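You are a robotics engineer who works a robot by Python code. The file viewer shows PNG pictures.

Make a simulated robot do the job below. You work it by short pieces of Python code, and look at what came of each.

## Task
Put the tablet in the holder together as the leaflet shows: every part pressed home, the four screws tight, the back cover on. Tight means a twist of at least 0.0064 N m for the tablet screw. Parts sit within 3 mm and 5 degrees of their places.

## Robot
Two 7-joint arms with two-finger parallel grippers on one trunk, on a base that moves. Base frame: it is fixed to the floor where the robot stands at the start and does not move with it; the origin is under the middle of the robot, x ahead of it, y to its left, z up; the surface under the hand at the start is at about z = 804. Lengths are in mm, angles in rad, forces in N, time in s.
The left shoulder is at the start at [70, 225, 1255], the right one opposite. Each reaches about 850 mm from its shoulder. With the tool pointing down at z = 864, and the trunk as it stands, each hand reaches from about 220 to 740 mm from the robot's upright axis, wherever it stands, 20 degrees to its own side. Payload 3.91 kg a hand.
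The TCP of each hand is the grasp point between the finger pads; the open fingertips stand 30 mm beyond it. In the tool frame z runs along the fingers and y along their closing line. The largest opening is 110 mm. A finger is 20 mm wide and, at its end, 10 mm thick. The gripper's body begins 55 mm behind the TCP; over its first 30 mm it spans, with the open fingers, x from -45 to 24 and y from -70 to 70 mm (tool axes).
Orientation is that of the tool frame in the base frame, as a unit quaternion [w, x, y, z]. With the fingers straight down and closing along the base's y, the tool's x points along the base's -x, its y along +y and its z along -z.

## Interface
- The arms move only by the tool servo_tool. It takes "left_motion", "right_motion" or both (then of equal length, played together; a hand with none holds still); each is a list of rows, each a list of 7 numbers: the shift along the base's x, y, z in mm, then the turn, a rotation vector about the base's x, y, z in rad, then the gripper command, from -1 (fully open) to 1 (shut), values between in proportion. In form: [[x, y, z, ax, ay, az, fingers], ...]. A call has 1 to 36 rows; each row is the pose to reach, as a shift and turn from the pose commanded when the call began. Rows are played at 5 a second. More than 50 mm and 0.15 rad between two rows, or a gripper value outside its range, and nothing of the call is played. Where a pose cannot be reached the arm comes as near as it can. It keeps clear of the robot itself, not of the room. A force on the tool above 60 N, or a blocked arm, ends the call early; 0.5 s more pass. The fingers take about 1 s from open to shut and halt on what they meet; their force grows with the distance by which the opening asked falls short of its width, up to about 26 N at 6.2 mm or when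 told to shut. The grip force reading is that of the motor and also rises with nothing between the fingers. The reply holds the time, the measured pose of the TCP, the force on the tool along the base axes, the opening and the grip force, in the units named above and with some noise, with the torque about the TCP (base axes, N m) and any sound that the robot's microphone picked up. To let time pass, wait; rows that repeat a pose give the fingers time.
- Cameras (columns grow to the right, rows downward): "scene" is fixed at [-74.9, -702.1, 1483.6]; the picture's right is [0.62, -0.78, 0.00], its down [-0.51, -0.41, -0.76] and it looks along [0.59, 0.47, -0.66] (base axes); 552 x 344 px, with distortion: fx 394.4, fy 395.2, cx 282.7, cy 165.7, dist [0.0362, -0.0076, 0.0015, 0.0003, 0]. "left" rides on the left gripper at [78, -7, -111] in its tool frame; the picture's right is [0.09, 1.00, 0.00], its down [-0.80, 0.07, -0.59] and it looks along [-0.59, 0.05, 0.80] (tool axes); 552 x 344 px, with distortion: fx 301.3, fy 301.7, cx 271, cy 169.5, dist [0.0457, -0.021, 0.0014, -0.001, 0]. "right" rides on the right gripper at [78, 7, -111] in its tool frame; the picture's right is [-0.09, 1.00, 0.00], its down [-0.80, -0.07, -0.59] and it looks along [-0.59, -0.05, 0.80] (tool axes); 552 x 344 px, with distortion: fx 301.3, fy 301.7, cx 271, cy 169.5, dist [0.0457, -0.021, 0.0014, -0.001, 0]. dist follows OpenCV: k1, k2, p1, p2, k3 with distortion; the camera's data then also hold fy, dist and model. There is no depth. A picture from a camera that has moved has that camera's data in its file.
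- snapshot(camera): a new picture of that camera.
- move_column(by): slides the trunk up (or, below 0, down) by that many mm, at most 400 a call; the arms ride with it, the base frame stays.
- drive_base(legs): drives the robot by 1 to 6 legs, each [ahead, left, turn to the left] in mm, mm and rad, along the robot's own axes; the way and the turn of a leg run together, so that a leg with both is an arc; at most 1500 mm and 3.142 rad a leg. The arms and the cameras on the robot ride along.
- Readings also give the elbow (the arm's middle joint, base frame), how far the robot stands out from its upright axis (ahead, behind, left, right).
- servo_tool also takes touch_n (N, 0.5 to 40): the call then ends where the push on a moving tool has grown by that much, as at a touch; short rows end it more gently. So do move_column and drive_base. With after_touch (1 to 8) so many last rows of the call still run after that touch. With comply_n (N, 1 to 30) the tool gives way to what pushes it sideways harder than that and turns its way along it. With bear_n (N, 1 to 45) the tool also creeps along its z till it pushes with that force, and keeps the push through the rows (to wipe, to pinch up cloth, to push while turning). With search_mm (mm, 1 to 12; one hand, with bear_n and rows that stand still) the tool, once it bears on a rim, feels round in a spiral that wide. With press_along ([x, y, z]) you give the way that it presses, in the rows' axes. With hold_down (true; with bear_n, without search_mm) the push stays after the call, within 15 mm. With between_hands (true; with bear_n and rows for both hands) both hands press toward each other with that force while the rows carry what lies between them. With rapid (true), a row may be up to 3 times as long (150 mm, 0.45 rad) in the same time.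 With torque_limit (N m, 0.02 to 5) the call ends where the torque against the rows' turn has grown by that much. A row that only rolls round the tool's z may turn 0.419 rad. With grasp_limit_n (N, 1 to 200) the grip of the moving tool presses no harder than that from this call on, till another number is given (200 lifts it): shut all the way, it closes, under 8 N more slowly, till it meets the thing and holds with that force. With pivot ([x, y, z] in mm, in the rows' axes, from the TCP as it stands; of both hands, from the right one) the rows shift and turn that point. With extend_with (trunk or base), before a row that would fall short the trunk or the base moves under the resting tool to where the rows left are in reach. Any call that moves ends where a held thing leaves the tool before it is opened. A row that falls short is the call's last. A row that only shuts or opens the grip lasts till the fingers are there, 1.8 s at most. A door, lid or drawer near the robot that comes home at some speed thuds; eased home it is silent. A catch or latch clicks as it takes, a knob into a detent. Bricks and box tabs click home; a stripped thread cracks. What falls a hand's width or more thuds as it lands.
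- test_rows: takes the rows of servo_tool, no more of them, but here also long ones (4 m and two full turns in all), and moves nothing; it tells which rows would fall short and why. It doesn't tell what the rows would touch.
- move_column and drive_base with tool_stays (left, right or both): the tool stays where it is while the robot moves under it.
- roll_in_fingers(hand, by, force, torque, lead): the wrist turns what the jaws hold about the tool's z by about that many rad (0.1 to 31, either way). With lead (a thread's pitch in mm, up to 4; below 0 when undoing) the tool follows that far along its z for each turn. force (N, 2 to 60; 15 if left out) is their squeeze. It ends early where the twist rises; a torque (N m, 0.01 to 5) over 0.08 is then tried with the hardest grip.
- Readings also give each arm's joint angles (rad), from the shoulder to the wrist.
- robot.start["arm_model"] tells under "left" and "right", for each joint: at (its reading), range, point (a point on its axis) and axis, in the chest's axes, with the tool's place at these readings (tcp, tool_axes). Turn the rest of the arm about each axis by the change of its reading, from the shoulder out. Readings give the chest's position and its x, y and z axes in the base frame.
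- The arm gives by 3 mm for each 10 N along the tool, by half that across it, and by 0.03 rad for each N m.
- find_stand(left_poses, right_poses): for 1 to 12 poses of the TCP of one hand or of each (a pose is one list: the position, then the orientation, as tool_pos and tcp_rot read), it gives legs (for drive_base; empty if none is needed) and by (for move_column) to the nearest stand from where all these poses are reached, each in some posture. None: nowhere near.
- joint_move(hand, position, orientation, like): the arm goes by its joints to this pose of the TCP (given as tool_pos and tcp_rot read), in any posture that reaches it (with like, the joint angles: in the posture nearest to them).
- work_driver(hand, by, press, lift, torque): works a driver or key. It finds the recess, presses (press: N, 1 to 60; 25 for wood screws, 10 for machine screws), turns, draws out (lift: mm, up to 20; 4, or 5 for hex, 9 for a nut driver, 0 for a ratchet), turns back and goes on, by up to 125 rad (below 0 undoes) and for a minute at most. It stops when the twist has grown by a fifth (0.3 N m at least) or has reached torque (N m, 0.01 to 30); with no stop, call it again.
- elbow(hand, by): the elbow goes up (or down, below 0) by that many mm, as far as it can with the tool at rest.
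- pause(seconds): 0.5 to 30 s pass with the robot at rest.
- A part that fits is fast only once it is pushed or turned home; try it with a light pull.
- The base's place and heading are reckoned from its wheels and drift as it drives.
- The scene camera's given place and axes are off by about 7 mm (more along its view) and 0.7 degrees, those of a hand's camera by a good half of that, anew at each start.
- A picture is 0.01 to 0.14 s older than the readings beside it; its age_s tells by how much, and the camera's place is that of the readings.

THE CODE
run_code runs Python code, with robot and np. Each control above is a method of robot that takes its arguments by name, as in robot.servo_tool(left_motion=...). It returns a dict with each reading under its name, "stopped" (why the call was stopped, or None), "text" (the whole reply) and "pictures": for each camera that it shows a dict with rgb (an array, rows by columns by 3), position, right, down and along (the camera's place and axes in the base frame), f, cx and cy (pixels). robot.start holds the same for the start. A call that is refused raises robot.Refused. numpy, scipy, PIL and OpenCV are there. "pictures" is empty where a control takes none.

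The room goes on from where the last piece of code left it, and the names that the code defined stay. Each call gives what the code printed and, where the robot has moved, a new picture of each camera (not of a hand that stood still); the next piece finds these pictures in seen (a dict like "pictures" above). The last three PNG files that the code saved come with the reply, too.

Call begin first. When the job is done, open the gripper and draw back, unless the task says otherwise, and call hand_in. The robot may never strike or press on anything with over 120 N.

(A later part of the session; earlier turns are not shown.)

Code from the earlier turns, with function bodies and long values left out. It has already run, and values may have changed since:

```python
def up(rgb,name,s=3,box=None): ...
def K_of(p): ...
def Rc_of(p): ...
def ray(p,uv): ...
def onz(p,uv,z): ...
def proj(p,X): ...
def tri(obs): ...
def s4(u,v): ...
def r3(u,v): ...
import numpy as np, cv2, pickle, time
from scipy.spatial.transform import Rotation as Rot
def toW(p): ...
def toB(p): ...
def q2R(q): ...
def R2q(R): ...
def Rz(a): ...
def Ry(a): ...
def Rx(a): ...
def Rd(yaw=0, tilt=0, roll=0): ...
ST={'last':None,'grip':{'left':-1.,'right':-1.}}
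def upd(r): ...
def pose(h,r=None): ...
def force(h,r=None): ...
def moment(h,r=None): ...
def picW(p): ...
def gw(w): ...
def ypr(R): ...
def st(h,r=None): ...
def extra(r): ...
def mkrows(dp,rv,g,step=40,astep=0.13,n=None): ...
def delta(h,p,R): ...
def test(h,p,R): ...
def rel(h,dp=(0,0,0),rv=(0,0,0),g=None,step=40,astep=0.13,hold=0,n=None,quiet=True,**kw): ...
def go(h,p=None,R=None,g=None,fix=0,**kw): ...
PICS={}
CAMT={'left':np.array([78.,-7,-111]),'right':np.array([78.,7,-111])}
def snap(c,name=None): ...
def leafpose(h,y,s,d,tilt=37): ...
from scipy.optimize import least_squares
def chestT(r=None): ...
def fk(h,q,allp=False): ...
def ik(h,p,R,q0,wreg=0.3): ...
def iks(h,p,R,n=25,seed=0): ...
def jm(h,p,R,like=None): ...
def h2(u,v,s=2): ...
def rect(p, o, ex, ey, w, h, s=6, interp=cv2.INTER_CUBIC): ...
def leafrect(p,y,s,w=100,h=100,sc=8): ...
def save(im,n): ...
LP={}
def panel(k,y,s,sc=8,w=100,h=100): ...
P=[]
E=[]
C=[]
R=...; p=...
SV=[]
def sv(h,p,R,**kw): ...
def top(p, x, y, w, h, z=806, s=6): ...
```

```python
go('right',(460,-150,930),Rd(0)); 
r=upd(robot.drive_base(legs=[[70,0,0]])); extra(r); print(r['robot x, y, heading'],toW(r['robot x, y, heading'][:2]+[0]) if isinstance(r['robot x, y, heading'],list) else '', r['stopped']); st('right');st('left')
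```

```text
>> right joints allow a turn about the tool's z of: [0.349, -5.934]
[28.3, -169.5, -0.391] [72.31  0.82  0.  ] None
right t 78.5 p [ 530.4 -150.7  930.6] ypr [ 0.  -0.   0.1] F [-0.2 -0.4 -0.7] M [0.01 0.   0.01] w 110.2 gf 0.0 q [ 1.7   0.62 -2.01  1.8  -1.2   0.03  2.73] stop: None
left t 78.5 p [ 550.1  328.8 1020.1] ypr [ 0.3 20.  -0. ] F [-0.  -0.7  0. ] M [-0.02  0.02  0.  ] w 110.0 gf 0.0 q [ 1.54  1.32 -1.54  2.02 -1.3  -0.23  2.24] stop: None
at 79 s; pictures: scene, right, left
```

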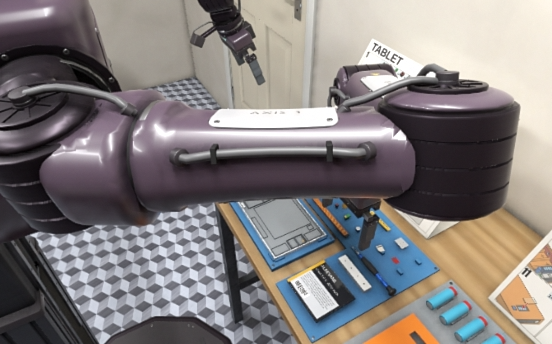

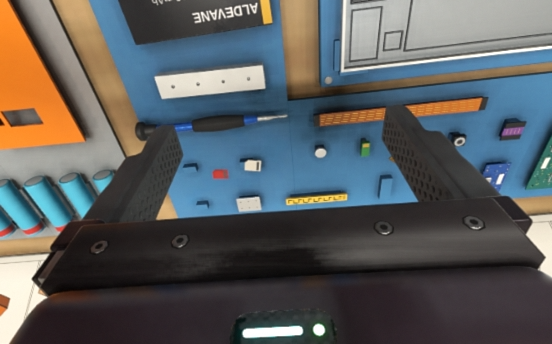

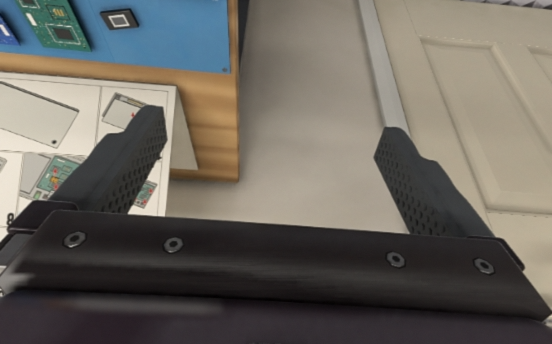

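```python
def extra(r):
    keys=('t:','left_','right_','trunk travel','robot x','stands out','chest ','left joints allow','right joints allow')
    for l in r['text'].split('\n'):
        if l.strip() and not l.startswith(keys): print('   >>',l)
SV=[]
for p,yaw,t in [((470,-10,900),0,0),((470,50,870),0,0),((470,-70,870),0,0),((470,-40,890),45,0),((470,50,870),90,0),((470,-70,870),90,0),((470,0,890),135,0),((470,50,870),180,0),((470,-70,870),180,0),((470,-20,890),225,0),((470,30,870),270,0),((470,-70,870),270,0),((530,-180,870),270,0),((530,-180,870),180,0),((530,-180,870),90,0),((530,-180,870),0,0),((530,-180,930),0,10),((500,-100,900),0,-15)]:
    pic=sv('right',p,Rd(yaw,t)); st('right')
    if ST['last']['stopped']: break
save(np.vstack([np.hstack([SV[i]['rgb'] for i in r]) for r in [(1,4,7),(10,2,5),(12,13,15)]]),'a.png')
```

```text
right t 80.6 p [468.5  -7.9 899.5] ypr [ 0.  -0.   0.1] F [-0.1  0.9 -0.4] M [-0.01 -0.02  0.  ] w 110.2 gf 0.1 q [ 1.45  0.27 -1.79  1.72 -1.34 -0.16  3.02] stop: None
right t 81.9 p [470.2  48.2 868.1] ypr [ 0.  -0.1 -0. ] F [1.3 0.  0.4] M [-0.01 -0.01  0.01] w 110.2 gf 0.1 q [ 1.38  0.07 -1.81  1.5  -1.31 -0.18  3.  ] stop: None
right t 83.3 p [471.7 -69.3 870.9] ypr [ 0.  -0.   0.1] F [-0.2 -0.6  0. ] M [0.02 0.01 0.04] w 110.2 gf 0.0 q [ 1.4   0.45 -1.84  1.79 -1.27 -0.22  2.9 ] stop: None
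right t 85.4 p [469.9 -41.1 890.7] ypr [45.1 -0.1 -0.4] F [-0.4 -0.1  0.6] M [-0.02 -0.01 -0.01] w 110.2 gf 0.1 q [ 1.52  0.34 -1.91  1.79 -1.24 -0.13  2.22] stop: None
right t 87.4 p [468.3  51.3 869.2] ypr [90.1  0.1  0.2] F [ 0.2 -0.5  0.3] M [-0.05  0.01  0.  ] w 110.2 gf 0.1 q [ 1.52  0.01 -1.99  1.54 -1.15 -0.04  1.53] stop: None
right t 89.1 p [470.1 -69.7 870.6] ypr [89.9  0.1  0.1] F [-0.4 -0.1  0.9] M [-0.02  0.    0.04] w 110.2 gf 0.0 q [ 1.61  0.38 -2.09  1.82 -1.07 -0.09  1.42] stop: None
right t 91.1 p [470.7  -0.7 889.5] ypr [134.8  -0.    0. ] F [-0.1 -0.5 -0.3] M [ 0.    0.   -0.04] w 110.2 gf 0.0 q [ 1.68  0.13 -2.11  1.72 -1.04  0.03  0.79] stop: None
right t 93.1 p [470.2  49.5 870.8] ypr [-179.5    0.2    0. ] F [-0.   0.6  0.1] M [ 0.01  0.02 -0.03] w 110.2 gf 0.0 q [ 1.71 -0.09 -2.22  1.57 -0.91  0.13  0.09] stop: None
right t 94.6 p [470.4 -69.1 871.1] ypr [179.9   0.   -0.2] F [ 0.5 -0.9 -0.3] M [0.01 0.01 0.  ] w 110.2 gf 0.1 q [ 1.74  0.28 -2.27  1.84 -0.89 -0.01 -0.06] stop: None
right t 96.6 p [468.5 -21.5 889. ] ypr [-135.1   -0.1    0.2] F [0.2 0.4 1. ] M [ 0.04 -0.    0.02] w 110.2 gf 0.1 q [ 1.77  0.12 -2.24  1.78 -0.9   0.06 -0.74] stop: None
right t 98.7 p [470.7  31.2 871.1] ypr [-90.3   0.1  -0.1] F [ 0.1 -0.8  0.1] M [-0.01  0.02  0.  ] w 110.2 gf 0.1 q [ 1.78 -0.09 -2.3   1.64 -0.81  0.16 -1.42] stop: None
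right t 100.2 p [470.3 -70.7 869.4] ypr [-90.1  -0.3  -0.2] F [ 1.  -0.6 -0.1] M [-0.    0.03 -0.01] w 110.2 gf 0.0 q [ 1.73  0.27 -2.28  1.83 -0.88 -0.01 -1.64] stop: None
right t 101.6 p [ 528.8 -178.5  870. ] ypr [-89.6  -0.    0. ] F [-0.4  0.9  0.7] M [-0.01 -0.    0.  ] w 110.2 gf 0.0 q [ 1.62  0.63 -2.14  1.71 -1.03 -0.03 -2.08] stop: None
right t 104.7 p [ 530.  -180.7  869.3] ypr [179.7   0.1   0.1] F [0.2 0.3 0.4] M [-0.01  0.01  0.01] w 110.2 gf 0.0 q [ 1.48  0.69 -1.91  1.68 -1.18 -0.12 -0.58] stop: None
right t 107.8 p [ 531.5 -181.   869.5] ypr [90.2 -0.2  0.1] F [-1.1  0.6  0. ] M [-0.04 -0.01  0.03] w 110.2 gf 0.1 q [ 1.3   0.71 -1.67  1.65 -1.31 -0.23  0.92] stop: None
right t 110.9 p [ 529.7 -180.3  870.9] ypr [ 0.   0.  -0.2] F [ 0.5 -0.5  0.4] M [-0.04 -0.02  0.  ] w 110.2 gf 0.0 q [ 1.3   0.72 -1.68  1.66 -1.31 -0.23  2.5 ] stop: None
right t 112.1 p [ 529.6 -178.6  931. ] ypr [ 0.1 10.2  0.1] F [-0.4  0.6 -1. ] M [0.01 0.   0.  ] w 110.2 gf 0.1 q [ 1.4   0.83 -1.64  1.91 -1.33 -0.34  2.62] stop: None
right t 113.6 p [ 500.5 -101.5  898.7] ypr [ -0.2 -15.   -0.1] F [ 0.1  0.1 -0.7] M [-0.   -0.02  0.01] w 110.2 gf 0.0 q [ 1.49  0.43 -1.85  1.54 -1.37  0.17  2.68] stop: None
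at 114 s; pictures: scene, right, a.png
```

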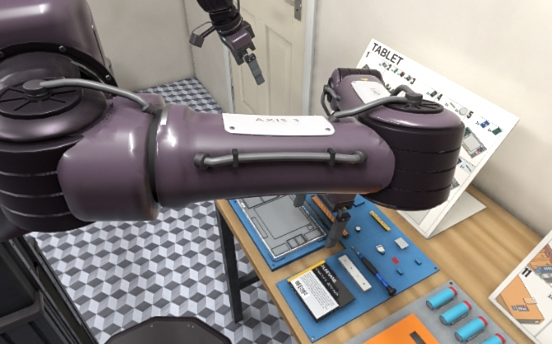

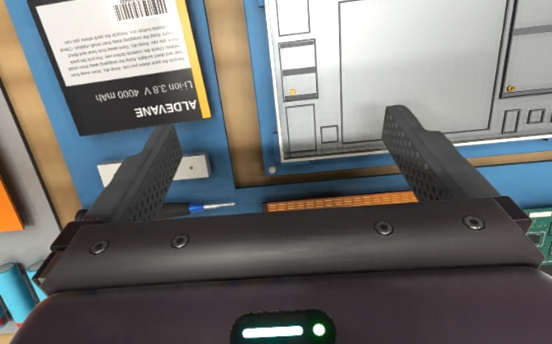

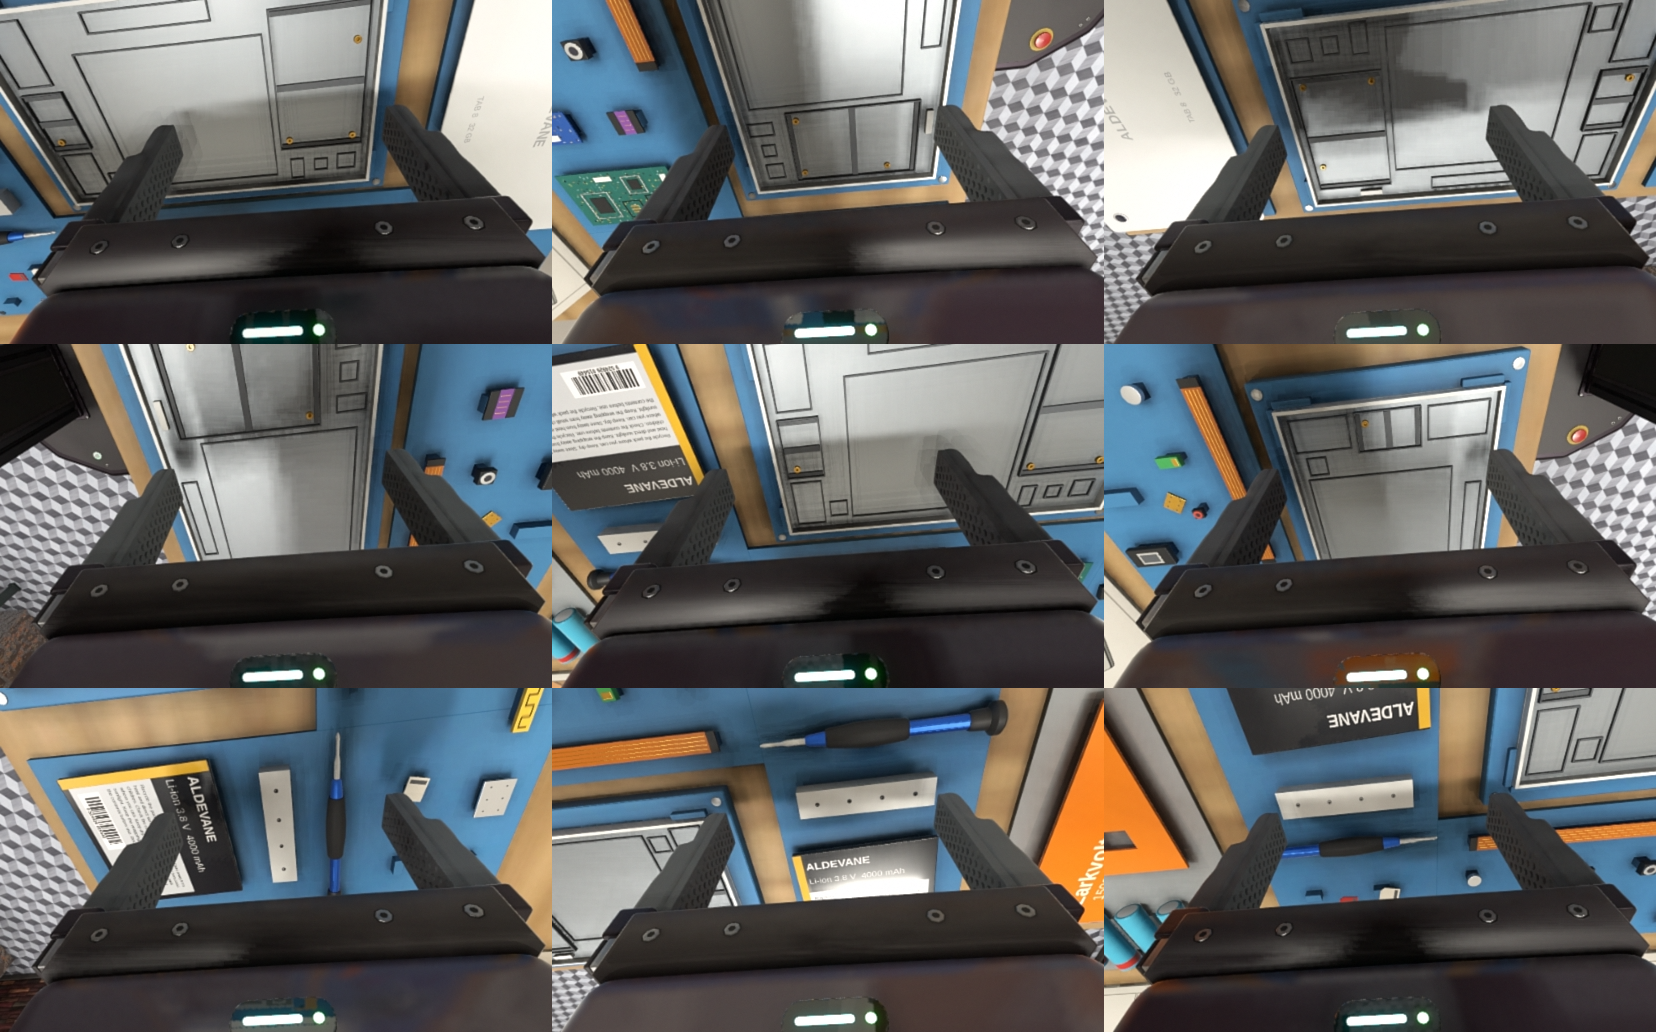

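```python
LM={}
LM['B1']=tri([(SV[1],(352,135)),(SV[4],(253,173))])[0]
LM['B2']=tri([(SV[1],(290,141)),(SV[4],(243,121))])[0]
LM['B3']=tri([(SV[1],(357,39)),(SV[4],(336,165))])[0]
LM['B4']=tri([(SV[1],(62,143)),(SV[5],(262,79))])[0]
LM['H1']=tri([(SV[1],(376,182)),(SV[4],(195,195))])[0]
LM['H2']=onz(SV[4],(392,182),LM['H1'][2]);LM['H3']=onz(SV[5],(152,51),LM['H1'][2]);LM['H4']=onz(SV[5],(415,19),LM['H1'][2])
for i,(u1,u2) in enumerate(zip([(265,116),(298,113),(332,109),(365,106)],[(276,103),(279,132),(281,158),(283,181)])):
    LM['S%d'%(i+1)]=tri([(SV[13],u1),(SV[12],u2)])[0]
for k,v in LM.items(): print(k,v)
# mask of the open gripper in each hand camera
MASK={}
m=np.zeros((344,552),np.uint8)
cv2.fillPoly(m,[np.array([(0,344),(25,280),(50,222),(78,215),(118,155),(140,147),(155,120),(179,119),(188,157),(163,213),(412,195),(377,142),(380,103),(409,100),(428,124),(447,128),(502,190),(530,193),(552,255),(552,344)])],1);MASK['right']=m
m=np.zeros((344,552),np.uint8)
cv2.fillPoly(m,[np.array([(0,344),(0,215),(18,196),(48,196),(102,130),(122,127),(138,101),(166,101),(172,145),(137,208),(402,227),(369,157),(382,122),(408,123),(425,150),(441,155),(484,228),(510,231),(552,290),(552,344)])],1);MASK['left']=m
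def blob(p,X,kind,W=16,s=8,ret=False):
    uv=proj(p,X)
    if not(6<uv[0]<546 and 6<uv[1]<338) or (X-p['position'])@p['along']<50: return None
    if MASK[p['cam']][int(uv[1])-4:int(uv[1])+5,int(uv[0])-4:int(uv[0])+5].any(): return None
    im=top(p,X[0],X[1],W,W,X[2],s).astype(float)
    if kind=='B': f=im[...,0]-im[...,2]; f=f-np.median(f); amin,amax=4,22
    elif kind=='H': f=im[...,0]; f=f-np.median(f); amin,amax=10,45
    else: f=-im.mean(2); f=f-np.median(f); amin,amax=1.5,14
    f=cv2.GaussianBlur(f,(0,0),1.5)
    yy,xx=np.mgrid[:W*s,:W*s]; c=(W*s-1)/2; rr=np.hypot(xx-c,yy-c)/s
    rad={'B':W*.3,'H':1.0,'S':W*.25}[kind]
    mx=f[rr<rad].max()
    if mx<18: return None
    b=(f>mx*0.45).astype(np.uint8)
    cs,_=cv2.findContours(b,cv2.RETR_EXTERNAL,cv2.CHAIN_APPROX_NONE); best=None
    for ct in cs:
        hull=cv2.convexHull(ct);M=cv2.moments(hull)
        if not amin<M['m00']/s/s<amax: continue
        cx,cy=M['m10']/M['m00'],M['m01']/M['m00']; d=np.hypot(cx-c,cy-c)/s
        ev=np.linalg.eigvalsh([[M['mu20'],M['mu11']],[M['mu11'],M['mu02']]])
        if ev[1]/ev[0]>2.0: continue
        if best is None or d<best[0]: best=(d,cx,cy)
    if best is None or best[0]>W*.35: return None
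    Y=X+np.array([-(best[2]-c)/s,-(best[1]-c)/s,0])
    return Y if ret else proj(p,Y)
CAL={'left':np.zeros(6),'right':np.zeros(6)}
def calp(p,c=None):
    c=CAL[p['cam']] if c is None else c
    raw=p.get('raw',p); q=dict(p); Rc=Rc_of(raw)
    q['position']=raw['position']+Rc@c[:3]; R2=Rc@Rot.from_rotvec(c[3:6]).as_matrix()
    q['right'],q['down'],q['along']=R2.T
    q['raw']={k:raw[k] for k in ('position','right','down','along')}
    return q
def ba(pics,W=16):
    obs=[]
    for i,p in enumerate(pics):
        for k,X in LM.items():
            uv=blob(calp(p),X,k[0],W)
            if uv is not None: obs.append((i,k,uv))
    keys=list(LM)
    def f(x):
        cal={'left':x[:6],'right':x[6:12]};L=dict(zip(keys,x[12:].reshape(-1,3)))
        ps=[calp(p,cal[p['cam']]) for p in pics]
        return np.r_[np.concatenate([proj(ps[i],L[k])-uv for i,k,uv in obs]),x[[0,1,2,6,7,8]]/30,x[[3,4,5,9,10,11]]*3,(x[12:]-x0[12:])/100]
    x0=np.r_[CAL['left'],CAL['right'],np.concatenate([LM[k] for k in keys])]
    s=least_squares(f,x0,loss='soft_l1',f_scale=0.5,x_scale='jac')
    CAL['left'],CAL['right']=s.x[:6],s.x[6:12]
    for k,X in zip(keys,s.x[12:].reshape(-1,3)): LM[k]=X
    res=s.fun[:2*len(obs)].reshape(-1,2)
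    print(len(obs),'rms',np.sqrt((res**2).mean()),'med',np.median(np.abs(res)),[(h,c[:3],np.degrees(c[3:])) for h,c in CAL.items()])
    return obs,res
obs,res=ba(SV,20);obs,res=ba(SV,16);obs,res=ba(SV,12)
for k,v in LM.items(): print(k,v)
for i in range(len(SV)): print(i,[(k,r.round(1).tolist()) for (j,k,uv),r in zip(obs,res) if j==i])
```

```text
B1 [486.66  95.42 820.42]
B2 [488.58  57.55 818.18]
B3 [431.59  93.29 820.98]
B4 [478.02 -85.54 814.35]
H1 [533.14 118.21 811.35]
H2 [386.91 116.23 811.35]
H3 [ 531.46 -106.95  811.35]
H4 [ 391.97 -110.51  811.35]
S1 [ 531.34 -175.73  817.02]
S2 [ 531.71 -195.22  817.12]
S3 [ 531.86 -215.35  816.26]
S4 [ 532.2  -234.24  817.07]
32 rms 0.7922619523924195 med 0.15800185709875336 [('left', array([0., 0., 0.]), array([0., 0., 0.])), ('right', array([-4.4 , -0.78, -6.28]), array([-0.1 , -0.12,  0.69]))]
67 rms 0.9950004759025054 med 0.4133165430731367 [('left', array([0., 0., 0.]), array([0., 0., 0.])), ('right', array([-5.26, -2.62, -2.91]), array([-0.4 ,  0.15,  0.45]))]
68 rms 1.0139137472044095 med 0.45671910538030147 [('left', array([0., 0., 0.]), array([0., 0., 0.])), ('right', array([-5.76, -2.89, -3.52]), array([-0.52,  0.28,  0.5 ]))]
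B1 [490.44  94.67 814.38]
B2 [490.68  54.45 815.33]
B3 [432.99  93.82 814.61]
B4 [478.77 -90.33 814.94]
H1 [534.42 116.25 811.69]
H2 [386.91 116.23 811.35]
H3 [ 536.27 -110.37  811.07]
H4 [ 395.53 -113.2   811.54]
S1 [ 529.03 -172.52  812.86]
S2 [ 529.25 -192.55  812.9 ]
S3 [ 529.65 -212.54  812.98]
S4 [ 530.   -232.45  813.22]
0 [('B1', [0.7, 1.1]), ('B2', [1.3, 1.1]), ('B3', [2.2, 1.7]), ('S1', [1.3, 0.9]), ('S2', [0.8, 1.0]), ('S3', [0.7, 1.1]), ('S4', [0.3, 1.4])]
1 [('B1', [-0.9, -0.7]), ('B2', [-0.7, -0.4]), ('B3', [0.1, -0.4]), ('B4', [-1.7, -0.2]), ('H1', [-0.0, -0.0])]
2 [('B2', [-0.3, -1.3]), ('B4', [1.3, -1.4]), ('H3', [0.9, -2.4]), ('S4', [0.1, -0.6])]
3 [('B2', [-1.6, -2.5]), ('B4', [-1.2, -1.9]), ('H3', [-1.8, -2.2]), ('S1', [-4.6, -2.3])]
4 [('B1', [0.1, -0.0]), ('B2', [0.7, 0.9]), ('B3', [0.1, -0.0])]
5 [('B4', [-0.5, 0.3]), ('H3', [-0.8, 0.1]), ('H4', [0.0, -0.2])]
6 [('B2', [-1.1, 0.9]), ('H4', [-0.6, 0.5])]
7 [('B1', [-0.1, -0.1]), ('B2', [0.5, 0.8]), ('B3', [-0.1, -0.5]), ('B4', [-3.0, 0.6]), ('H4', [0.4, 1.5])]
8 [('B2', [-0.2, 0.2]), ('B4', [-0.1, -0.3]), ('H4', [0.2, -1.5])]
9 [('B3', [0.5, 0.4]), ('B4', [1.2, 0.1]), ('H3', [1.7, 0.8])]
10 [('B2', [1.4, -0.3])]
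11 [('B4', [0.6, 0.4])]
12 [('S1', [0.5, -0.2]), ('S2', [0.2, -0.2]), ('S3', [0.3, -0.5]), ('S4', [0.3, -0.6])]
13 [('H3', [-1.0, 0.1]), ('S1', [-0.4, 0.2]), ('S2', [-0.2, 0.3]), ('S3', [-0.3, 0.4]), ('S4', [-0.4, 0.5])]
14 [('H3', [-1.0, -0.3]), ('S1', [0.2, -0.2]), ('S2', [0.3, -0.2]), ('S3', [0.3, -0.2]), ('S4', [0.3, -0.1])]
15 [('S1', [-0.2, -0.2]), ('S2', [-0.4, -0.3]), ('S3', [-0.7, -0.2]), ('S4', [-0.8, 0.3])]
16 [('H3', [0.1, -0.5]), ('S1', [0.1, 0.2]), ('S2', [-0.2, 0.2]), ('S3', [-0.4, 0.3]), ('S4', [-0.6, 0.4])]
17 [('B2', [-0.5, 0.8]), ('B4', [2.4, 0.3]), ('H3', [1.8, -1.2]), ('S1', [2.4, -0.4])]
at 114 s; pictures: none, as the robot has not moved
```

```python
BT=[]
P0=np.array([470,10,885.])
for d in [(0,0,30),(30,0,0),(-30,0,0),(0,30,0),(0,-30,0),(0,0,-15),(0,0,30),(30,0,0),(-30,0,0)]:
    go('right',P0+d,Rd(0)); go('right',P0,Rd(0),hold=2)
    for k in range(2):
        if k: upd(robot.pause(seconds=1.5))
        pic=snap('right'); pic['q']=ST['last']['right_joint angles']; BT.append(pic); c=calp(pic)
        out=[]
        for n in ('B2','B3','B4'):
            Y=blob(c,LM[n],'B',12,ret=True); out.append(None if Y is None else (Y-LM[n])[:2].round(2))
        print(d,k,pose('right')[0].round(1),ypr(pose('right')[1]).round(2),out,(fk('right',pic['q'])[0]-pose('right')[0]).round(1),toW(ST['last']['chest position']).round(1))
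```

```text
(0, 0, 30) 0 [469.9  10.8 885.4] [ 0.15  0.36 -0.04] [array([0.44, 1.64]), array([0.14, 1.16]), array([0.46, 1.63])] [-2.5  1.   0.5] [  75.9    0.2 1277.9]
(0, 0, 30) 1 [469.8  10.6 885.4] [ 0.15  0.36 -0.04] [array([0.45, 1.54]), array([0.17, 1.12]), array([0.46, 1.51])] [-1.9  0.5  0.4] [  76.     0.1 1277.9]
(30, 0, 0) 0 [471.1   8.1 885.1] [-0.44  0.02 -0.11] [array([0.76, 0.14]), array([ 0.46, -0.29]), array([ 0.87, -0.07])] [-2.9  3.1  2.4] [  76.2    0.7 1280.2]
(30, 0, 0) 1 [470.6   8.  885.3] [-0.44  0.02 -0.11] [array([0.79, 0.11]), array([ 0.51, -0.35]), array([ 0.85, -0.15])] [-2.3  2.3  2.3] [  75.7    0.6 1280.2]
(-30, 0, 0) 0 [467.4   9.6 887.1] [-0.32  0.02 -0.11] [array([-0.21, -0.07]), array([-0.19, -0.68]), array([-0.2 ,  0.28])] [-2.   1.7  2.7] [  75.4   -0.4 1282.2]
(-30, 0, 0) 1 [467.7   9.8 886.9] [-0.32  0.05 -0.22] [array([-0.18, -0.12]), array([-0.22, -0.77]), array([-0.17,  0.29])] [-2.4  1.6  2.1] [  75.8   -0.1 1282.2]
(0, 30, 0) 0 [469.6  11.8 884.6] [0.01 0.2  0.16] [array([-0.3 , -0.32]), array([-0.49, -0.8 ]), array([-0.34, -0.22])] [-2.6  1.5  3. ] [  75.9   -0.  1279.9]
(0, 30, 0) 1 [469.6  11.8 884.6] [0.01 0.2  0.16] [array([-0.34, -0.09]), array([-0.5 , -0.54]), array([-0.38,  0.06])] [-2.4  1.9  2.9] [  76.    -0.1 1279.9]
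(0, -30, 0) 0 [471.   10.2 886.5] [-0.32 -0.07 -0.25] [array([-0.35, -0.4 ]), array([-0.62, -0.82]), array([-0.18, -0.57])] [-2.5  0.9  1.7] [  75.9   -0.4 1279.9]
(0, -30, 0) 1 [471.   10.2 886.4] [-0.32 -0.07 -0.25] [array([-0.29, -0.57]), array([-0.54, -0.99]), array([-0.15, -0.76])] [-2.5  1.2  1.8] [  76.    -0.1 1279.9]
(0, 0, -15) 0 [470.5   8.5 885. ] [0.15 0.22 0.04] [array([ 0.52, -0.93]), array([ 0.42, -1.61]), array([ 0.73, -0.61])] [-3.4  2.   1.1] [  75.8   -0.3 1279.3]
(0, 0, -15) 1 [470.6   8.6 884.8] [0.15 0.22 0.04] [array([ 0.47, -1.05]), array([ 0.33, -1.65]), array([ 0.63, -0.71])] [-2.6  1.8  1.2] [  76.    -0.1 1279.3]
(0, 0, 30) 0 [469.7  11.3 885. ] [ 0.15 -0.29  0.29] [array([ 0.08, -0.58]), array([-0.13, -0.85]), array([-0.23, -0.63])] [-1.   1.6  0.1] [  75.9    0.8 1279. ]
(0, 0, 30) 1 [469.6  11.2 885. ] [ 0.15 -0.29  0.29] [array([ 0.17, -0.5 ]), array([-0.05, -0.73]), array([-0.08, -0.59])] [-1.4  2.5  0.8] [  75.8    0.8 1279. ]
(30, 0, 0) 0 [470.4  10.3 885.3] [-0.32  0.11  0.02] [array([ 0.35, -0.54]), array([ 0.17, -1.12]), array([ 0.41, -0.24])] [-2.5  3.4  1.5] [  76.2    1.7 1280.2]
(30, 0, 0) 1 [470.3  10.1 885.4] [-0.21  0.22  0.05] [array([ 0.28, -0.55]), array([ 0.2, -1.1]), array([ 0.38, -0.15])] [-2.8  3.6  1.5] [  76.     1.6 1280.2]
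(-30, 0, 0) 0 [469.6   9.5 886.6] [-0.32 -0.07 -0.25] [array([ 0.07, -0.23]), array([-0.45, -0.38]), array([-0.32, -1.28])] [-2.8  3.4 -0.1] [  75.5    0.7 1277.3]
(-30, 0, 0) 1 [469.5   9.7 886.5] [-0.32 -0.07 -0.25] [array([-0.01, -0.23]), array([-0.62, -0.34]), array([-0.41, -1.34])] [-2.5  3.3 -0.2] [  75.7    0.8 1277.2]
at 143 s; pictures: scene, right
```

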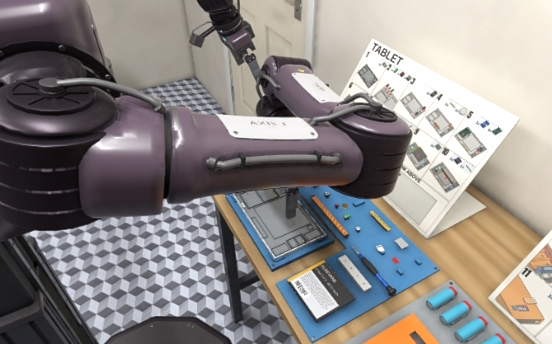

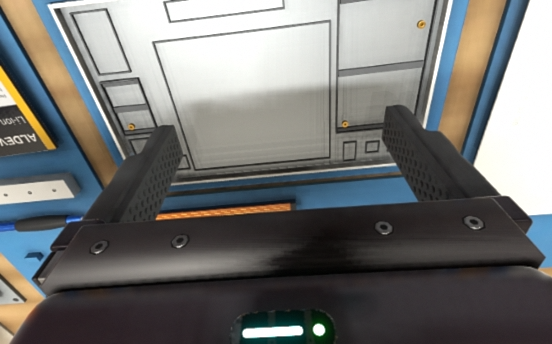

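```python
ref=calp(snap('right'))
def visd(pic):
    q=dict(ref); q['rgb']=pic['rgb']; out=[]
    for n in ('B2','B3','B4'):
        uv=blob(calp(pic),LM[n],'B',12)
        out.append(uv)
    return out
uv0=visd(ref); X0=[onz(ref,u,LM[n][2]) for u,n in zip(uv0,('B2','B3','B4'))]
p0=pose('right')[0]; cum=np.zeros(3)
for d in [(0.5,0,0),(0.5,0,0),(-0.5,0,0),(-0.5,0,0),(0,0.5,0),(0,0.5,0),(0,-0.5,0),(0,-0.5,0),(3,0,0),(-3,0,0),(0,3,0),(0,-3,0),(0,0,-10),(0,0,10),(0,0,30),(0,0,-30),(15,0,0),(-15,0,0),(0,-15,0),(0,15,0)]:
    rel('right',d,hold=2); cum+=d; pic=snap('right'); uv=visd(pic)
    q=dict(ref); q['position']=ref['position']+cum
    e=[None if u is None else (X-onz(q,u,X[2]))[:2].round(2) for u,X in zip(uv,X0)]
    print(d,'true-cmd',e,'read-cmd',(pose('right')[0]-p0-cum).round(1),ypr(pose('right')[1]).round(2))
```

```text
(0.5, 0, 0) true-cmd [array([-0.05,  0.02]), array([-0.23,  0.05]), array([-0.05, -0.27])] read-cmd [-0.2 -0.1  0.4] [-0.32 -0.07 -0.25]
(0.5, 0, 0) true-cmd [array([0.15, 0.16]), array([-0.16,  0.37]), array([ 0.11, -0.35])] read-cmd [ 0.4  0.8 -0.6] [-0.32 -0.07 -0.25]
(-0.5, 0, 0) true-cmd [array([0.58, 0.1 ]), array([0.37, 0.25]), array([ 0.55, -0.31])] read-cmd [ 0.9  0.8 -0.8] [-0.32 -0.07 -0.25]
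(-0.5, 0, 0) true-cmd [array([0.27, 0.38]), array([0.14, 0.53]), array([0.27, 0.01])] read-cmd [ 0.5  2.1 -0.3] [-0.32 -0.07 -0.25]
(0, 0.5, 0) true-cmd [array([-0.06,  0.62]), array([-0.31,  0.65]), array([-0.08,  0.02])] read-cmd [-0.1  1.1  0.7] [-0.32 -0.07 -0.25]
(0, 0.5, 0) true-cmd [array([0.02, 0.12]), array([-0.22,  0.22]), array([ 0.03, -0.48])] read-cmd [-0.   0.6  0.8] [-0.32 -0.07 -0.25]
(0, -0.5, 0) true-cmd [array([-0. ,  0.6]), array([-0.25,  0.67]), array([-0.  ,  0.01])] read-cmd [-0.   1.1  0.7] [-0.32 -0.07 -0.25]
(0, -0.5, 0) true-cmd [array([-0.3 ,  0.13]), array([-0.39,  0.13]), array([-0.3 ,  0.05])] read-cmd [ 0.3  1.6 -1. ] [-0.32 -0.07 -0.25]
(3, 0, 0) true-cmd [array([-0.14,  0.23]), array([-0.23,  0.35]), array([-0.27, -0.11])] read-cmd [0.5 1.5 0.8] [-0.32 -0.07 -0.25]
(-3, 0, 0) true-cmd [array([-0.19,  0.04]), array([-0.49,  0.22]), array([-0.21, -0.63])] read-cmd [-0.4  1.1 -0.5] [-0.32 -0.07 -0.25]
(0, 3, 0) true-cmd [array([-0.81, -0.3 ]), array([-0.87, -0.3 ]), array([-0.85, -0.32])] read-cmd [-0.7  1.2 -0.6] [-0.32 -0.07 -0.25]
(0, -3, 0) true-cmd [array([-0.17,  0.35]), array([-0.37,  0.46]), array([-0.2 , -0.17])] read-cmd [ 0.   0.8 -0.1] [-0.32 -0.07 -0.25]
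(0, 0, -10) true-cmd [array([-0.25,  0.05]), array([-0.49,  0.24]), array([-0.34, -0.63])] read-cmd [-1.   0.6 -0.1] [-0.32 -0.07 -0.25]
(0, 0, 10) true-cmd [array([-0.03,  0.2 ]), array([-0.16,  0.31]), array([-0.04, -0.12])] read-cmd [-0.3  2.3  0. ] [-0.32 -0.07 -0.25]
(0, 0, 30) true-cmd [array([0.24, 0.3 ]), array([-0.11,  0.64]), array([-0.01, -0.47])] read-cmd [0.8 0.6 0.5] [-0.32 -0.09 -0.14]
(0, 0, -30) true-cmd [array([0.91, 0.27]), array([0.42, 0.49]), array([ 0.96, -0.92])] read-cmd [0.7 0.2 1.1] [-0.21 -0.07 -0.25]
(15, 0, 0) true-cmd [array([0.72, 0.64]), None, array([ 0.51, -0.44])] read-cmd [1.2 1.2 0.2] [-0.21 -0.07 -0.25]
(-15, 0, 0) true-cmd [array([1.14, 0.38]), array([0.79, 0.57]), array([ 1.05, -0.36])] read-cmd [ 1.   2.6 -0.8] [-0.21 -0.07 -0.25]
(0, -15, 0) true-cmd [array([-0.4 ,  1.27]), array([-0.69,  1.44]), None] read-cmd [-1.   2.3 -0.8] [-0.21 -0.07 -0.25]
(0, 15, 0) true-cmd [array([-0.14,  0.5 ]), array([-0.4 ,  0.64]), array([-0.21,  0.06])] read-cmd [-0.2 -0.1 -1.2] [-0.21 -0.09 -0.14]
at 158 s; pictures: scene
```

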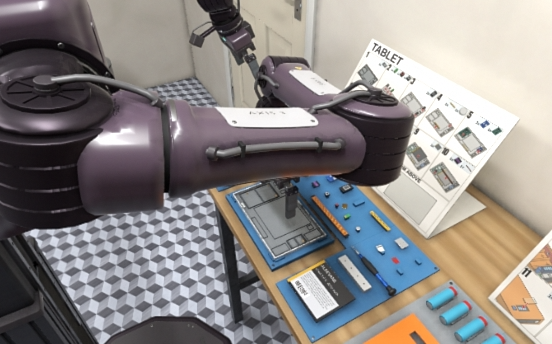

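```python
lib4=r'''
CMD={}
def sync(h): CMD[h]=list(pose(h))
def rel(h,dp=(0,0,0),rv=(0,0,0),g=None,step=40,astep=0.13,hold=0,n=None,quiet=True,**kw):
    if g is not None: ST['grip'][h]=g
    dp=np.array(dp,float);rv=np.array(rv,float)
    rows=mkrows(dp,rv,ST['grip'][h],step,astep,n)
    if len(rows)+hold>36:
        rel(h,dp/2,rv/2,g,step,astep,0,None,quiet,**kw)
        if ST['last']['stopped']: return ST['last']
        return rel(h,dp/2,rv/2,g,step,astep,hold,None,quiet,**kw)
    rows+= [rows[-1]]*hold
    r=upd(robot.servo_tool(**{h+'_motion':rows},**kw))
    extra(r)
    p0,R0=CMD[h]; pm,Rm=pose(h)
    odd=bool(r['stopped']) or 'out of reach' in r['text'] or any(k in kw for k in ('bear_n','comply_n'))
    if not odd: CMD[h]=[p0+dp,Rot.from_rotvec(rv).as_matrix()@R0]
    else:
        L=np.linalg.norm(dp)
        if 'touch_n' in kw and L>0 and np.linalg.norm(rv)<1e-6 and 'out of reach' not in r['text']: CMD[h]=[p0+dp/L*((pm-p0)@dp/L),R0]
        elif np.linalg.norm(rv)<1e-6 and 'out of reach' not in r['text'] and 'comply_n' not in kw: CMD[h]=[pm,R0]
        else: CMD[h]=[pm,Rm]
    if not quiet or r['stopped']: st(h)
    if 'out of reach' in r['text']: raise RuntimeError('out of reach')
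    return r
def delta(h,p,R):
    p0,R0=CMD[h]
    dp=np.zeros(3) if p is None else np.array(p,float)-p0
    rv=np.zeros(3) if R is None else Rot.from_matrix(R@R0.T).as_rotvec()
    return dp,rv
def go(h,p=None,R=None,g=None,**kw):
    dp,rv=delta(h,p,R)
    return rel(h,dp,rv,g,**kw)
def snap(c,name=None):
    r=robot.snapshot(camera=c)
    p=picW(r['pictures'][c]); p['cam']=c
    if c!='scene':
        p['tool']=pose(c); p['w']=ST['last'][c+'_grip_width']; p['cmd']=[x.copy() for x in CMD[c]]; p['q']=ST['last'][c+'_joint angles']
        p=calp(p)
    if name: PICS[name]=p
    return p
'''
exec(lib4)
sync('left'); CMD['right']=[p0+np.array([0,1.1,0]),pose('right')[1]]
n0=len(SV)
for p,yaw,t in [((620,-200,862),0,0),((660,-200,862),0,-10),((620,-200,870),90,0),((630,-110,862),0,0),((660,-110,862),0,-10),((620,-110,870),90,0),((630,-30,862),0,0),((655,-30,862),0,-10),((620,-30,870),90,0),((620,50,865),0,0),((620,50,870),90,0),((620,50,870),180,0),((620,-30,870),180,0),((620,-110,870),180,0),((620,-200,870),180,0)]:
    pic=sv('right',p,Rd(yaw,t)); print(p,(pose('right')[0]-p).round(1),ypr(pose('right')[1]).round(2))
    if ST['last']['stopped']: break
save(top(SV[n0+1],630,-205,130,100,808,12),'a.png')
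save(top(SV[n0+4],620,-100,130,110,808,12),'b.png')
save(top(SV[n0+7],620,-15,130,110,808,12),'c.png')
```

```text
(620, -200, 862) [ 1.  -0.2 -1.2] [-0.21 -0.11 -0.02]
(660, -200, 862) [-0.  -0.6 -1.5] [ 0.28 -9.81 -0.08]
(620, -200, 870) [ 1.  -0.4  0.2] [90.06  0.13  0.19]
(630, -110, 862) [ 1.6  0.9 -0.5] [ 0.15 -0.25  0.07]
(660, -110, 862) [ 2.7  1.2 -0.4] [-0.07 -9.9  -0.24]
(620, -110, 870) [ 1.8 -0.3  0.7] [90.06 -0.    0.  ]
(630, -30, 862) [ 1.8  0.5 -0.7] [-0.21 -0.    0.  ]
(655, -30, 862) [ 0.4  1.  -0.1] [  0.09 -10.12   0.31]
(620, -30, 870) [ 1.4 -0.1 -0.3] [90.16 -0.    0.  ]
(620, 50, 865) [ 0.4 -0.9 -0.3] [ 0.15 -0.09 -0.13]
(620, 50, 870) [ 0.3 -0.3  0.2] [90.32  0.    0.41]
(620, 50, 870) [-0.1  0.8  0.5] [-179.74    0.45    0.09]
(620, -30, 870) [1.6 0.2 0.2] [-179.99    0.47   -0.02]
(620, -110, 870) [1.4 0.6 0.1] [-179.99    0.47   -0.02]
(620, -200, 870) [0.7 1.3 0.2] [-179.99    0.47   -0.02]
at 196 s; pictures: scene, right, a.png, b.png, c.png
```

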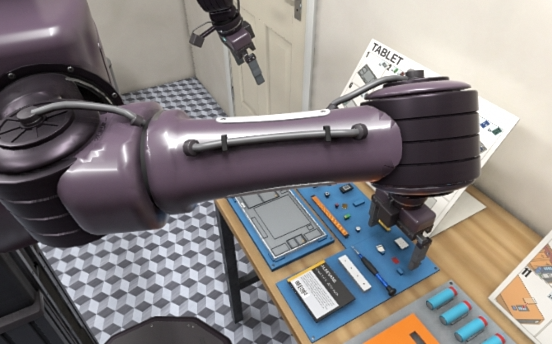

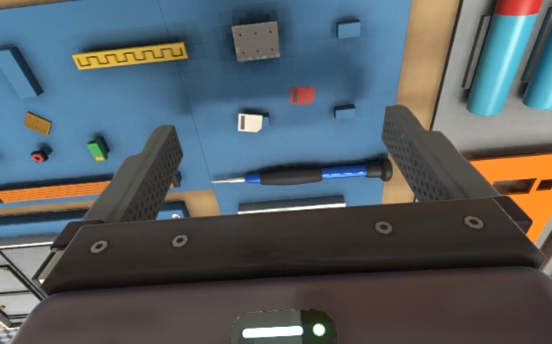

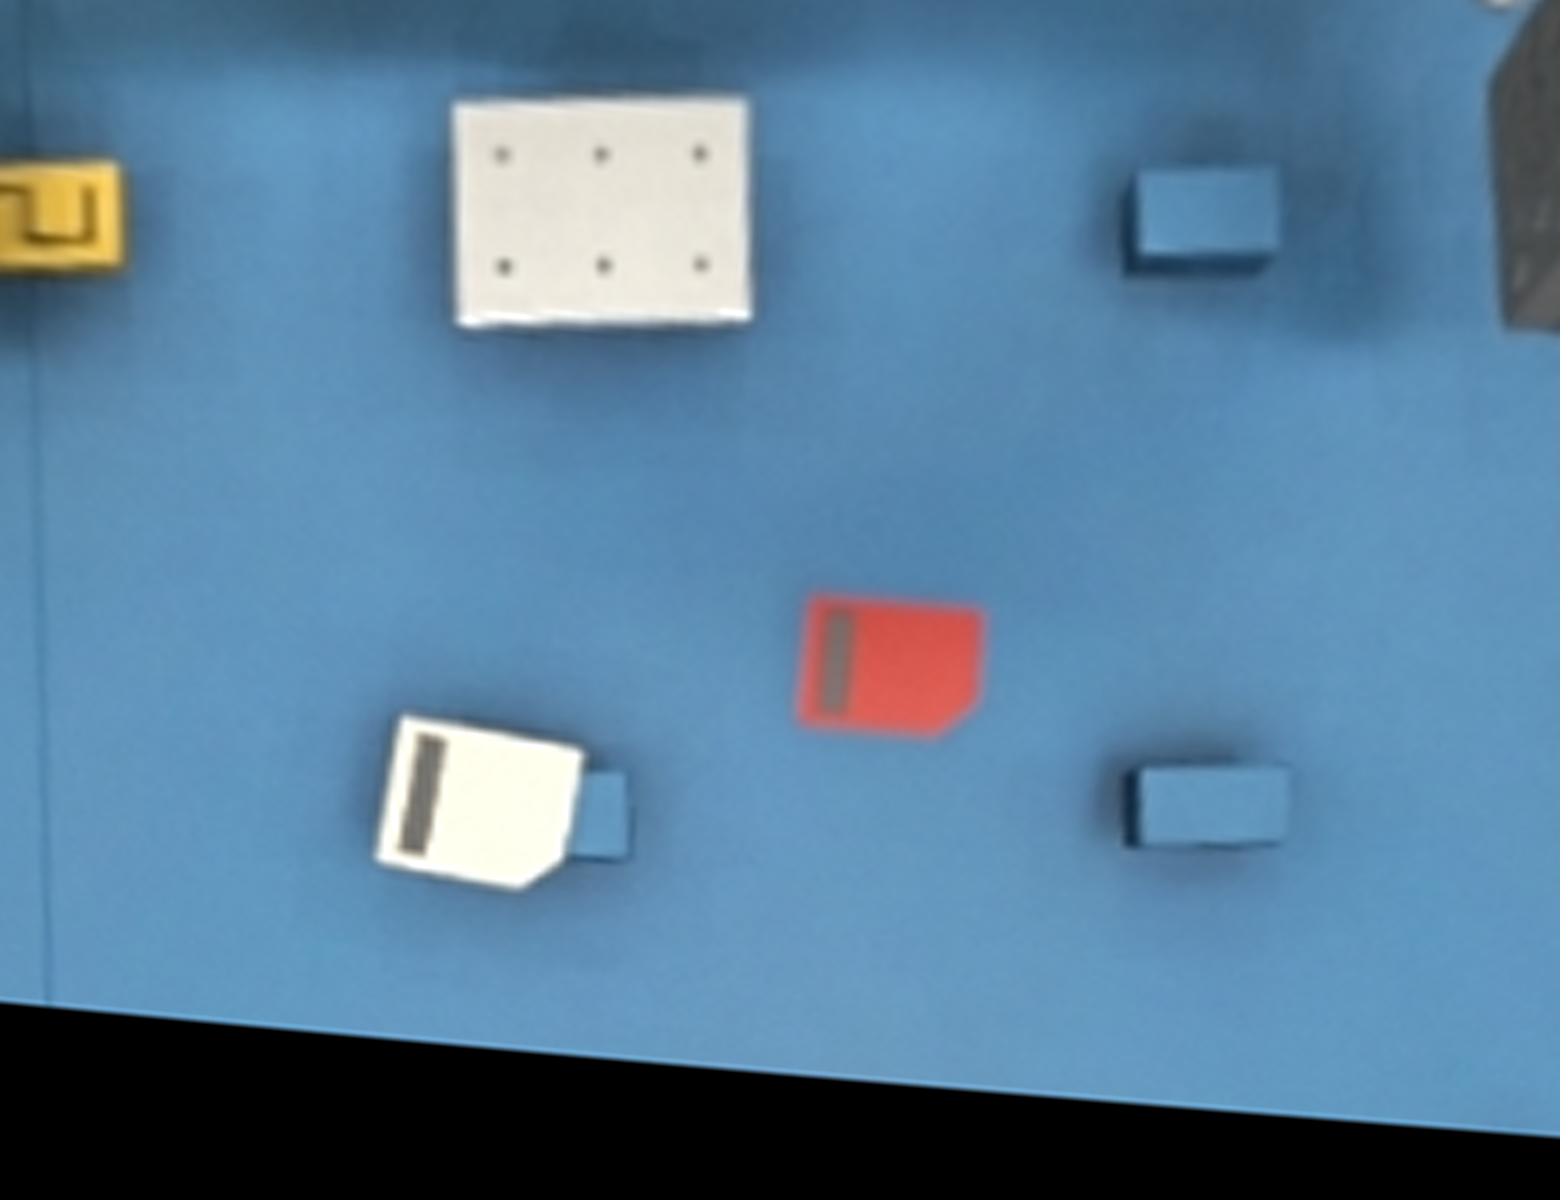

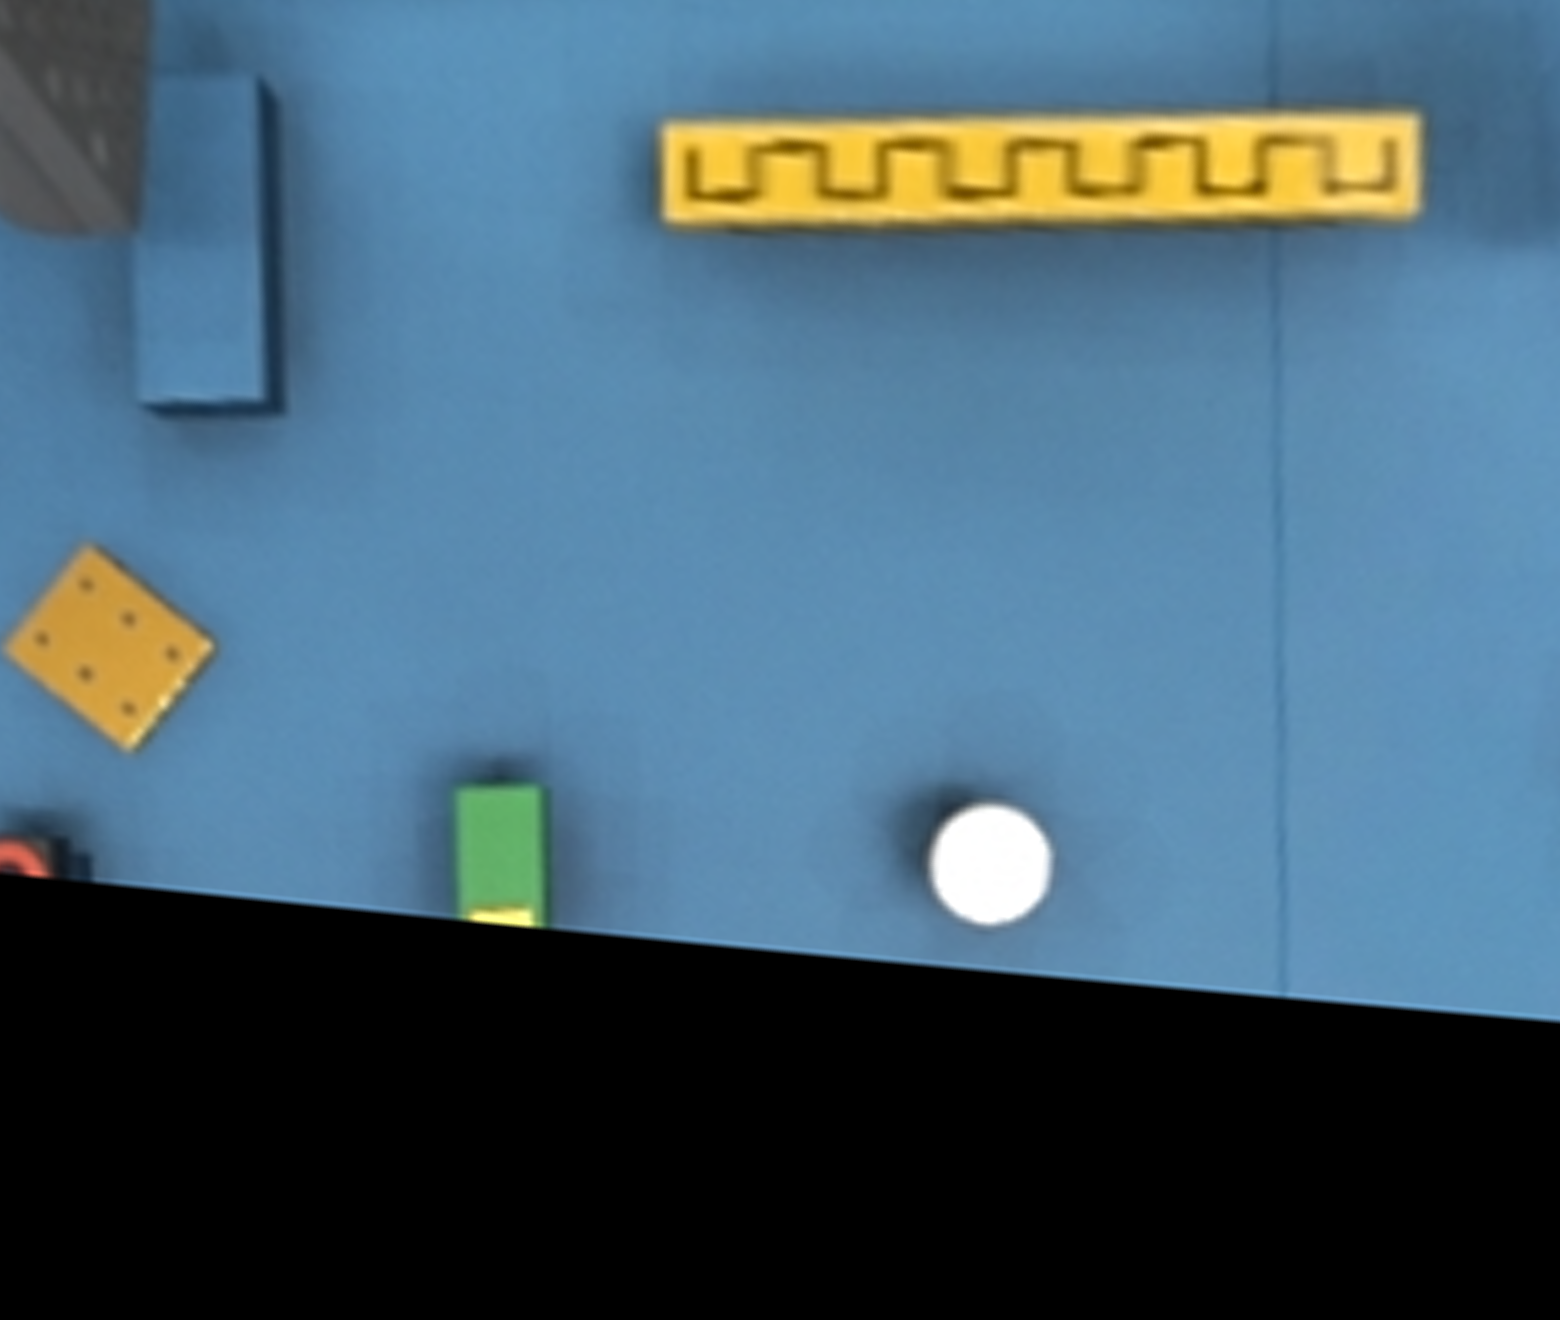

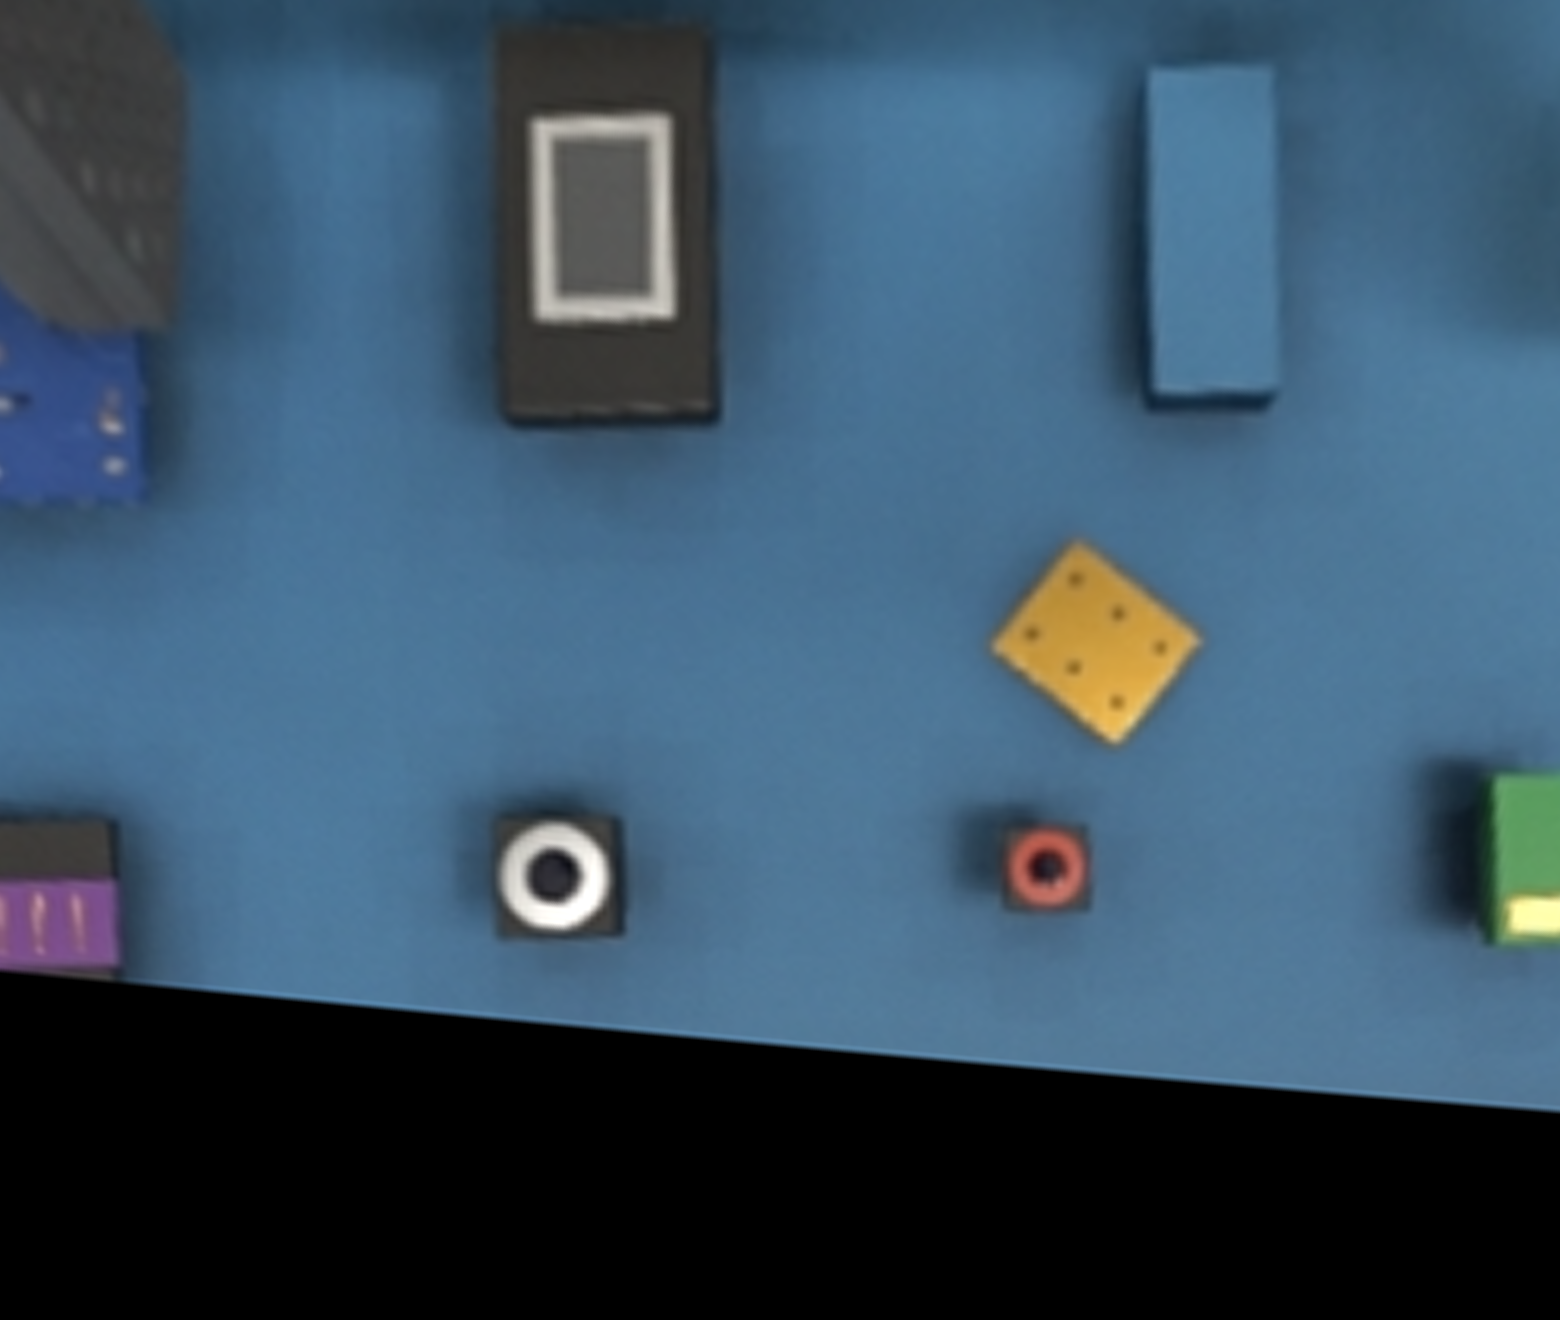

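```python
go('right',(540,-60,930),Rd(90)); go('right',(540,-60,930),Rd(0),g=gw(20),hold=4); st('right')
R=Rd(-90,60); c=np.array([540,150,925.]); p=c-R@CAMT['left']; print(p)
go('left',(540,280,1000),Rd(-45,30)); test('left',p,R)
```

```text
right t 203.1 p [539.7 -60.1 929.4] ypr [ 0.1 -0.   0.1] F [-0.1 -0.6  0. ] M [-0.01 -0.03 -0.03] w 20.5 gf 0.0 q [ 1.61  0.37 -1.84  1.63 -1.31  0.02  2.82] stop: None
[547.    14.87 937.05]
every row is in reach
at 205 s; pictures: scene, right, left
```

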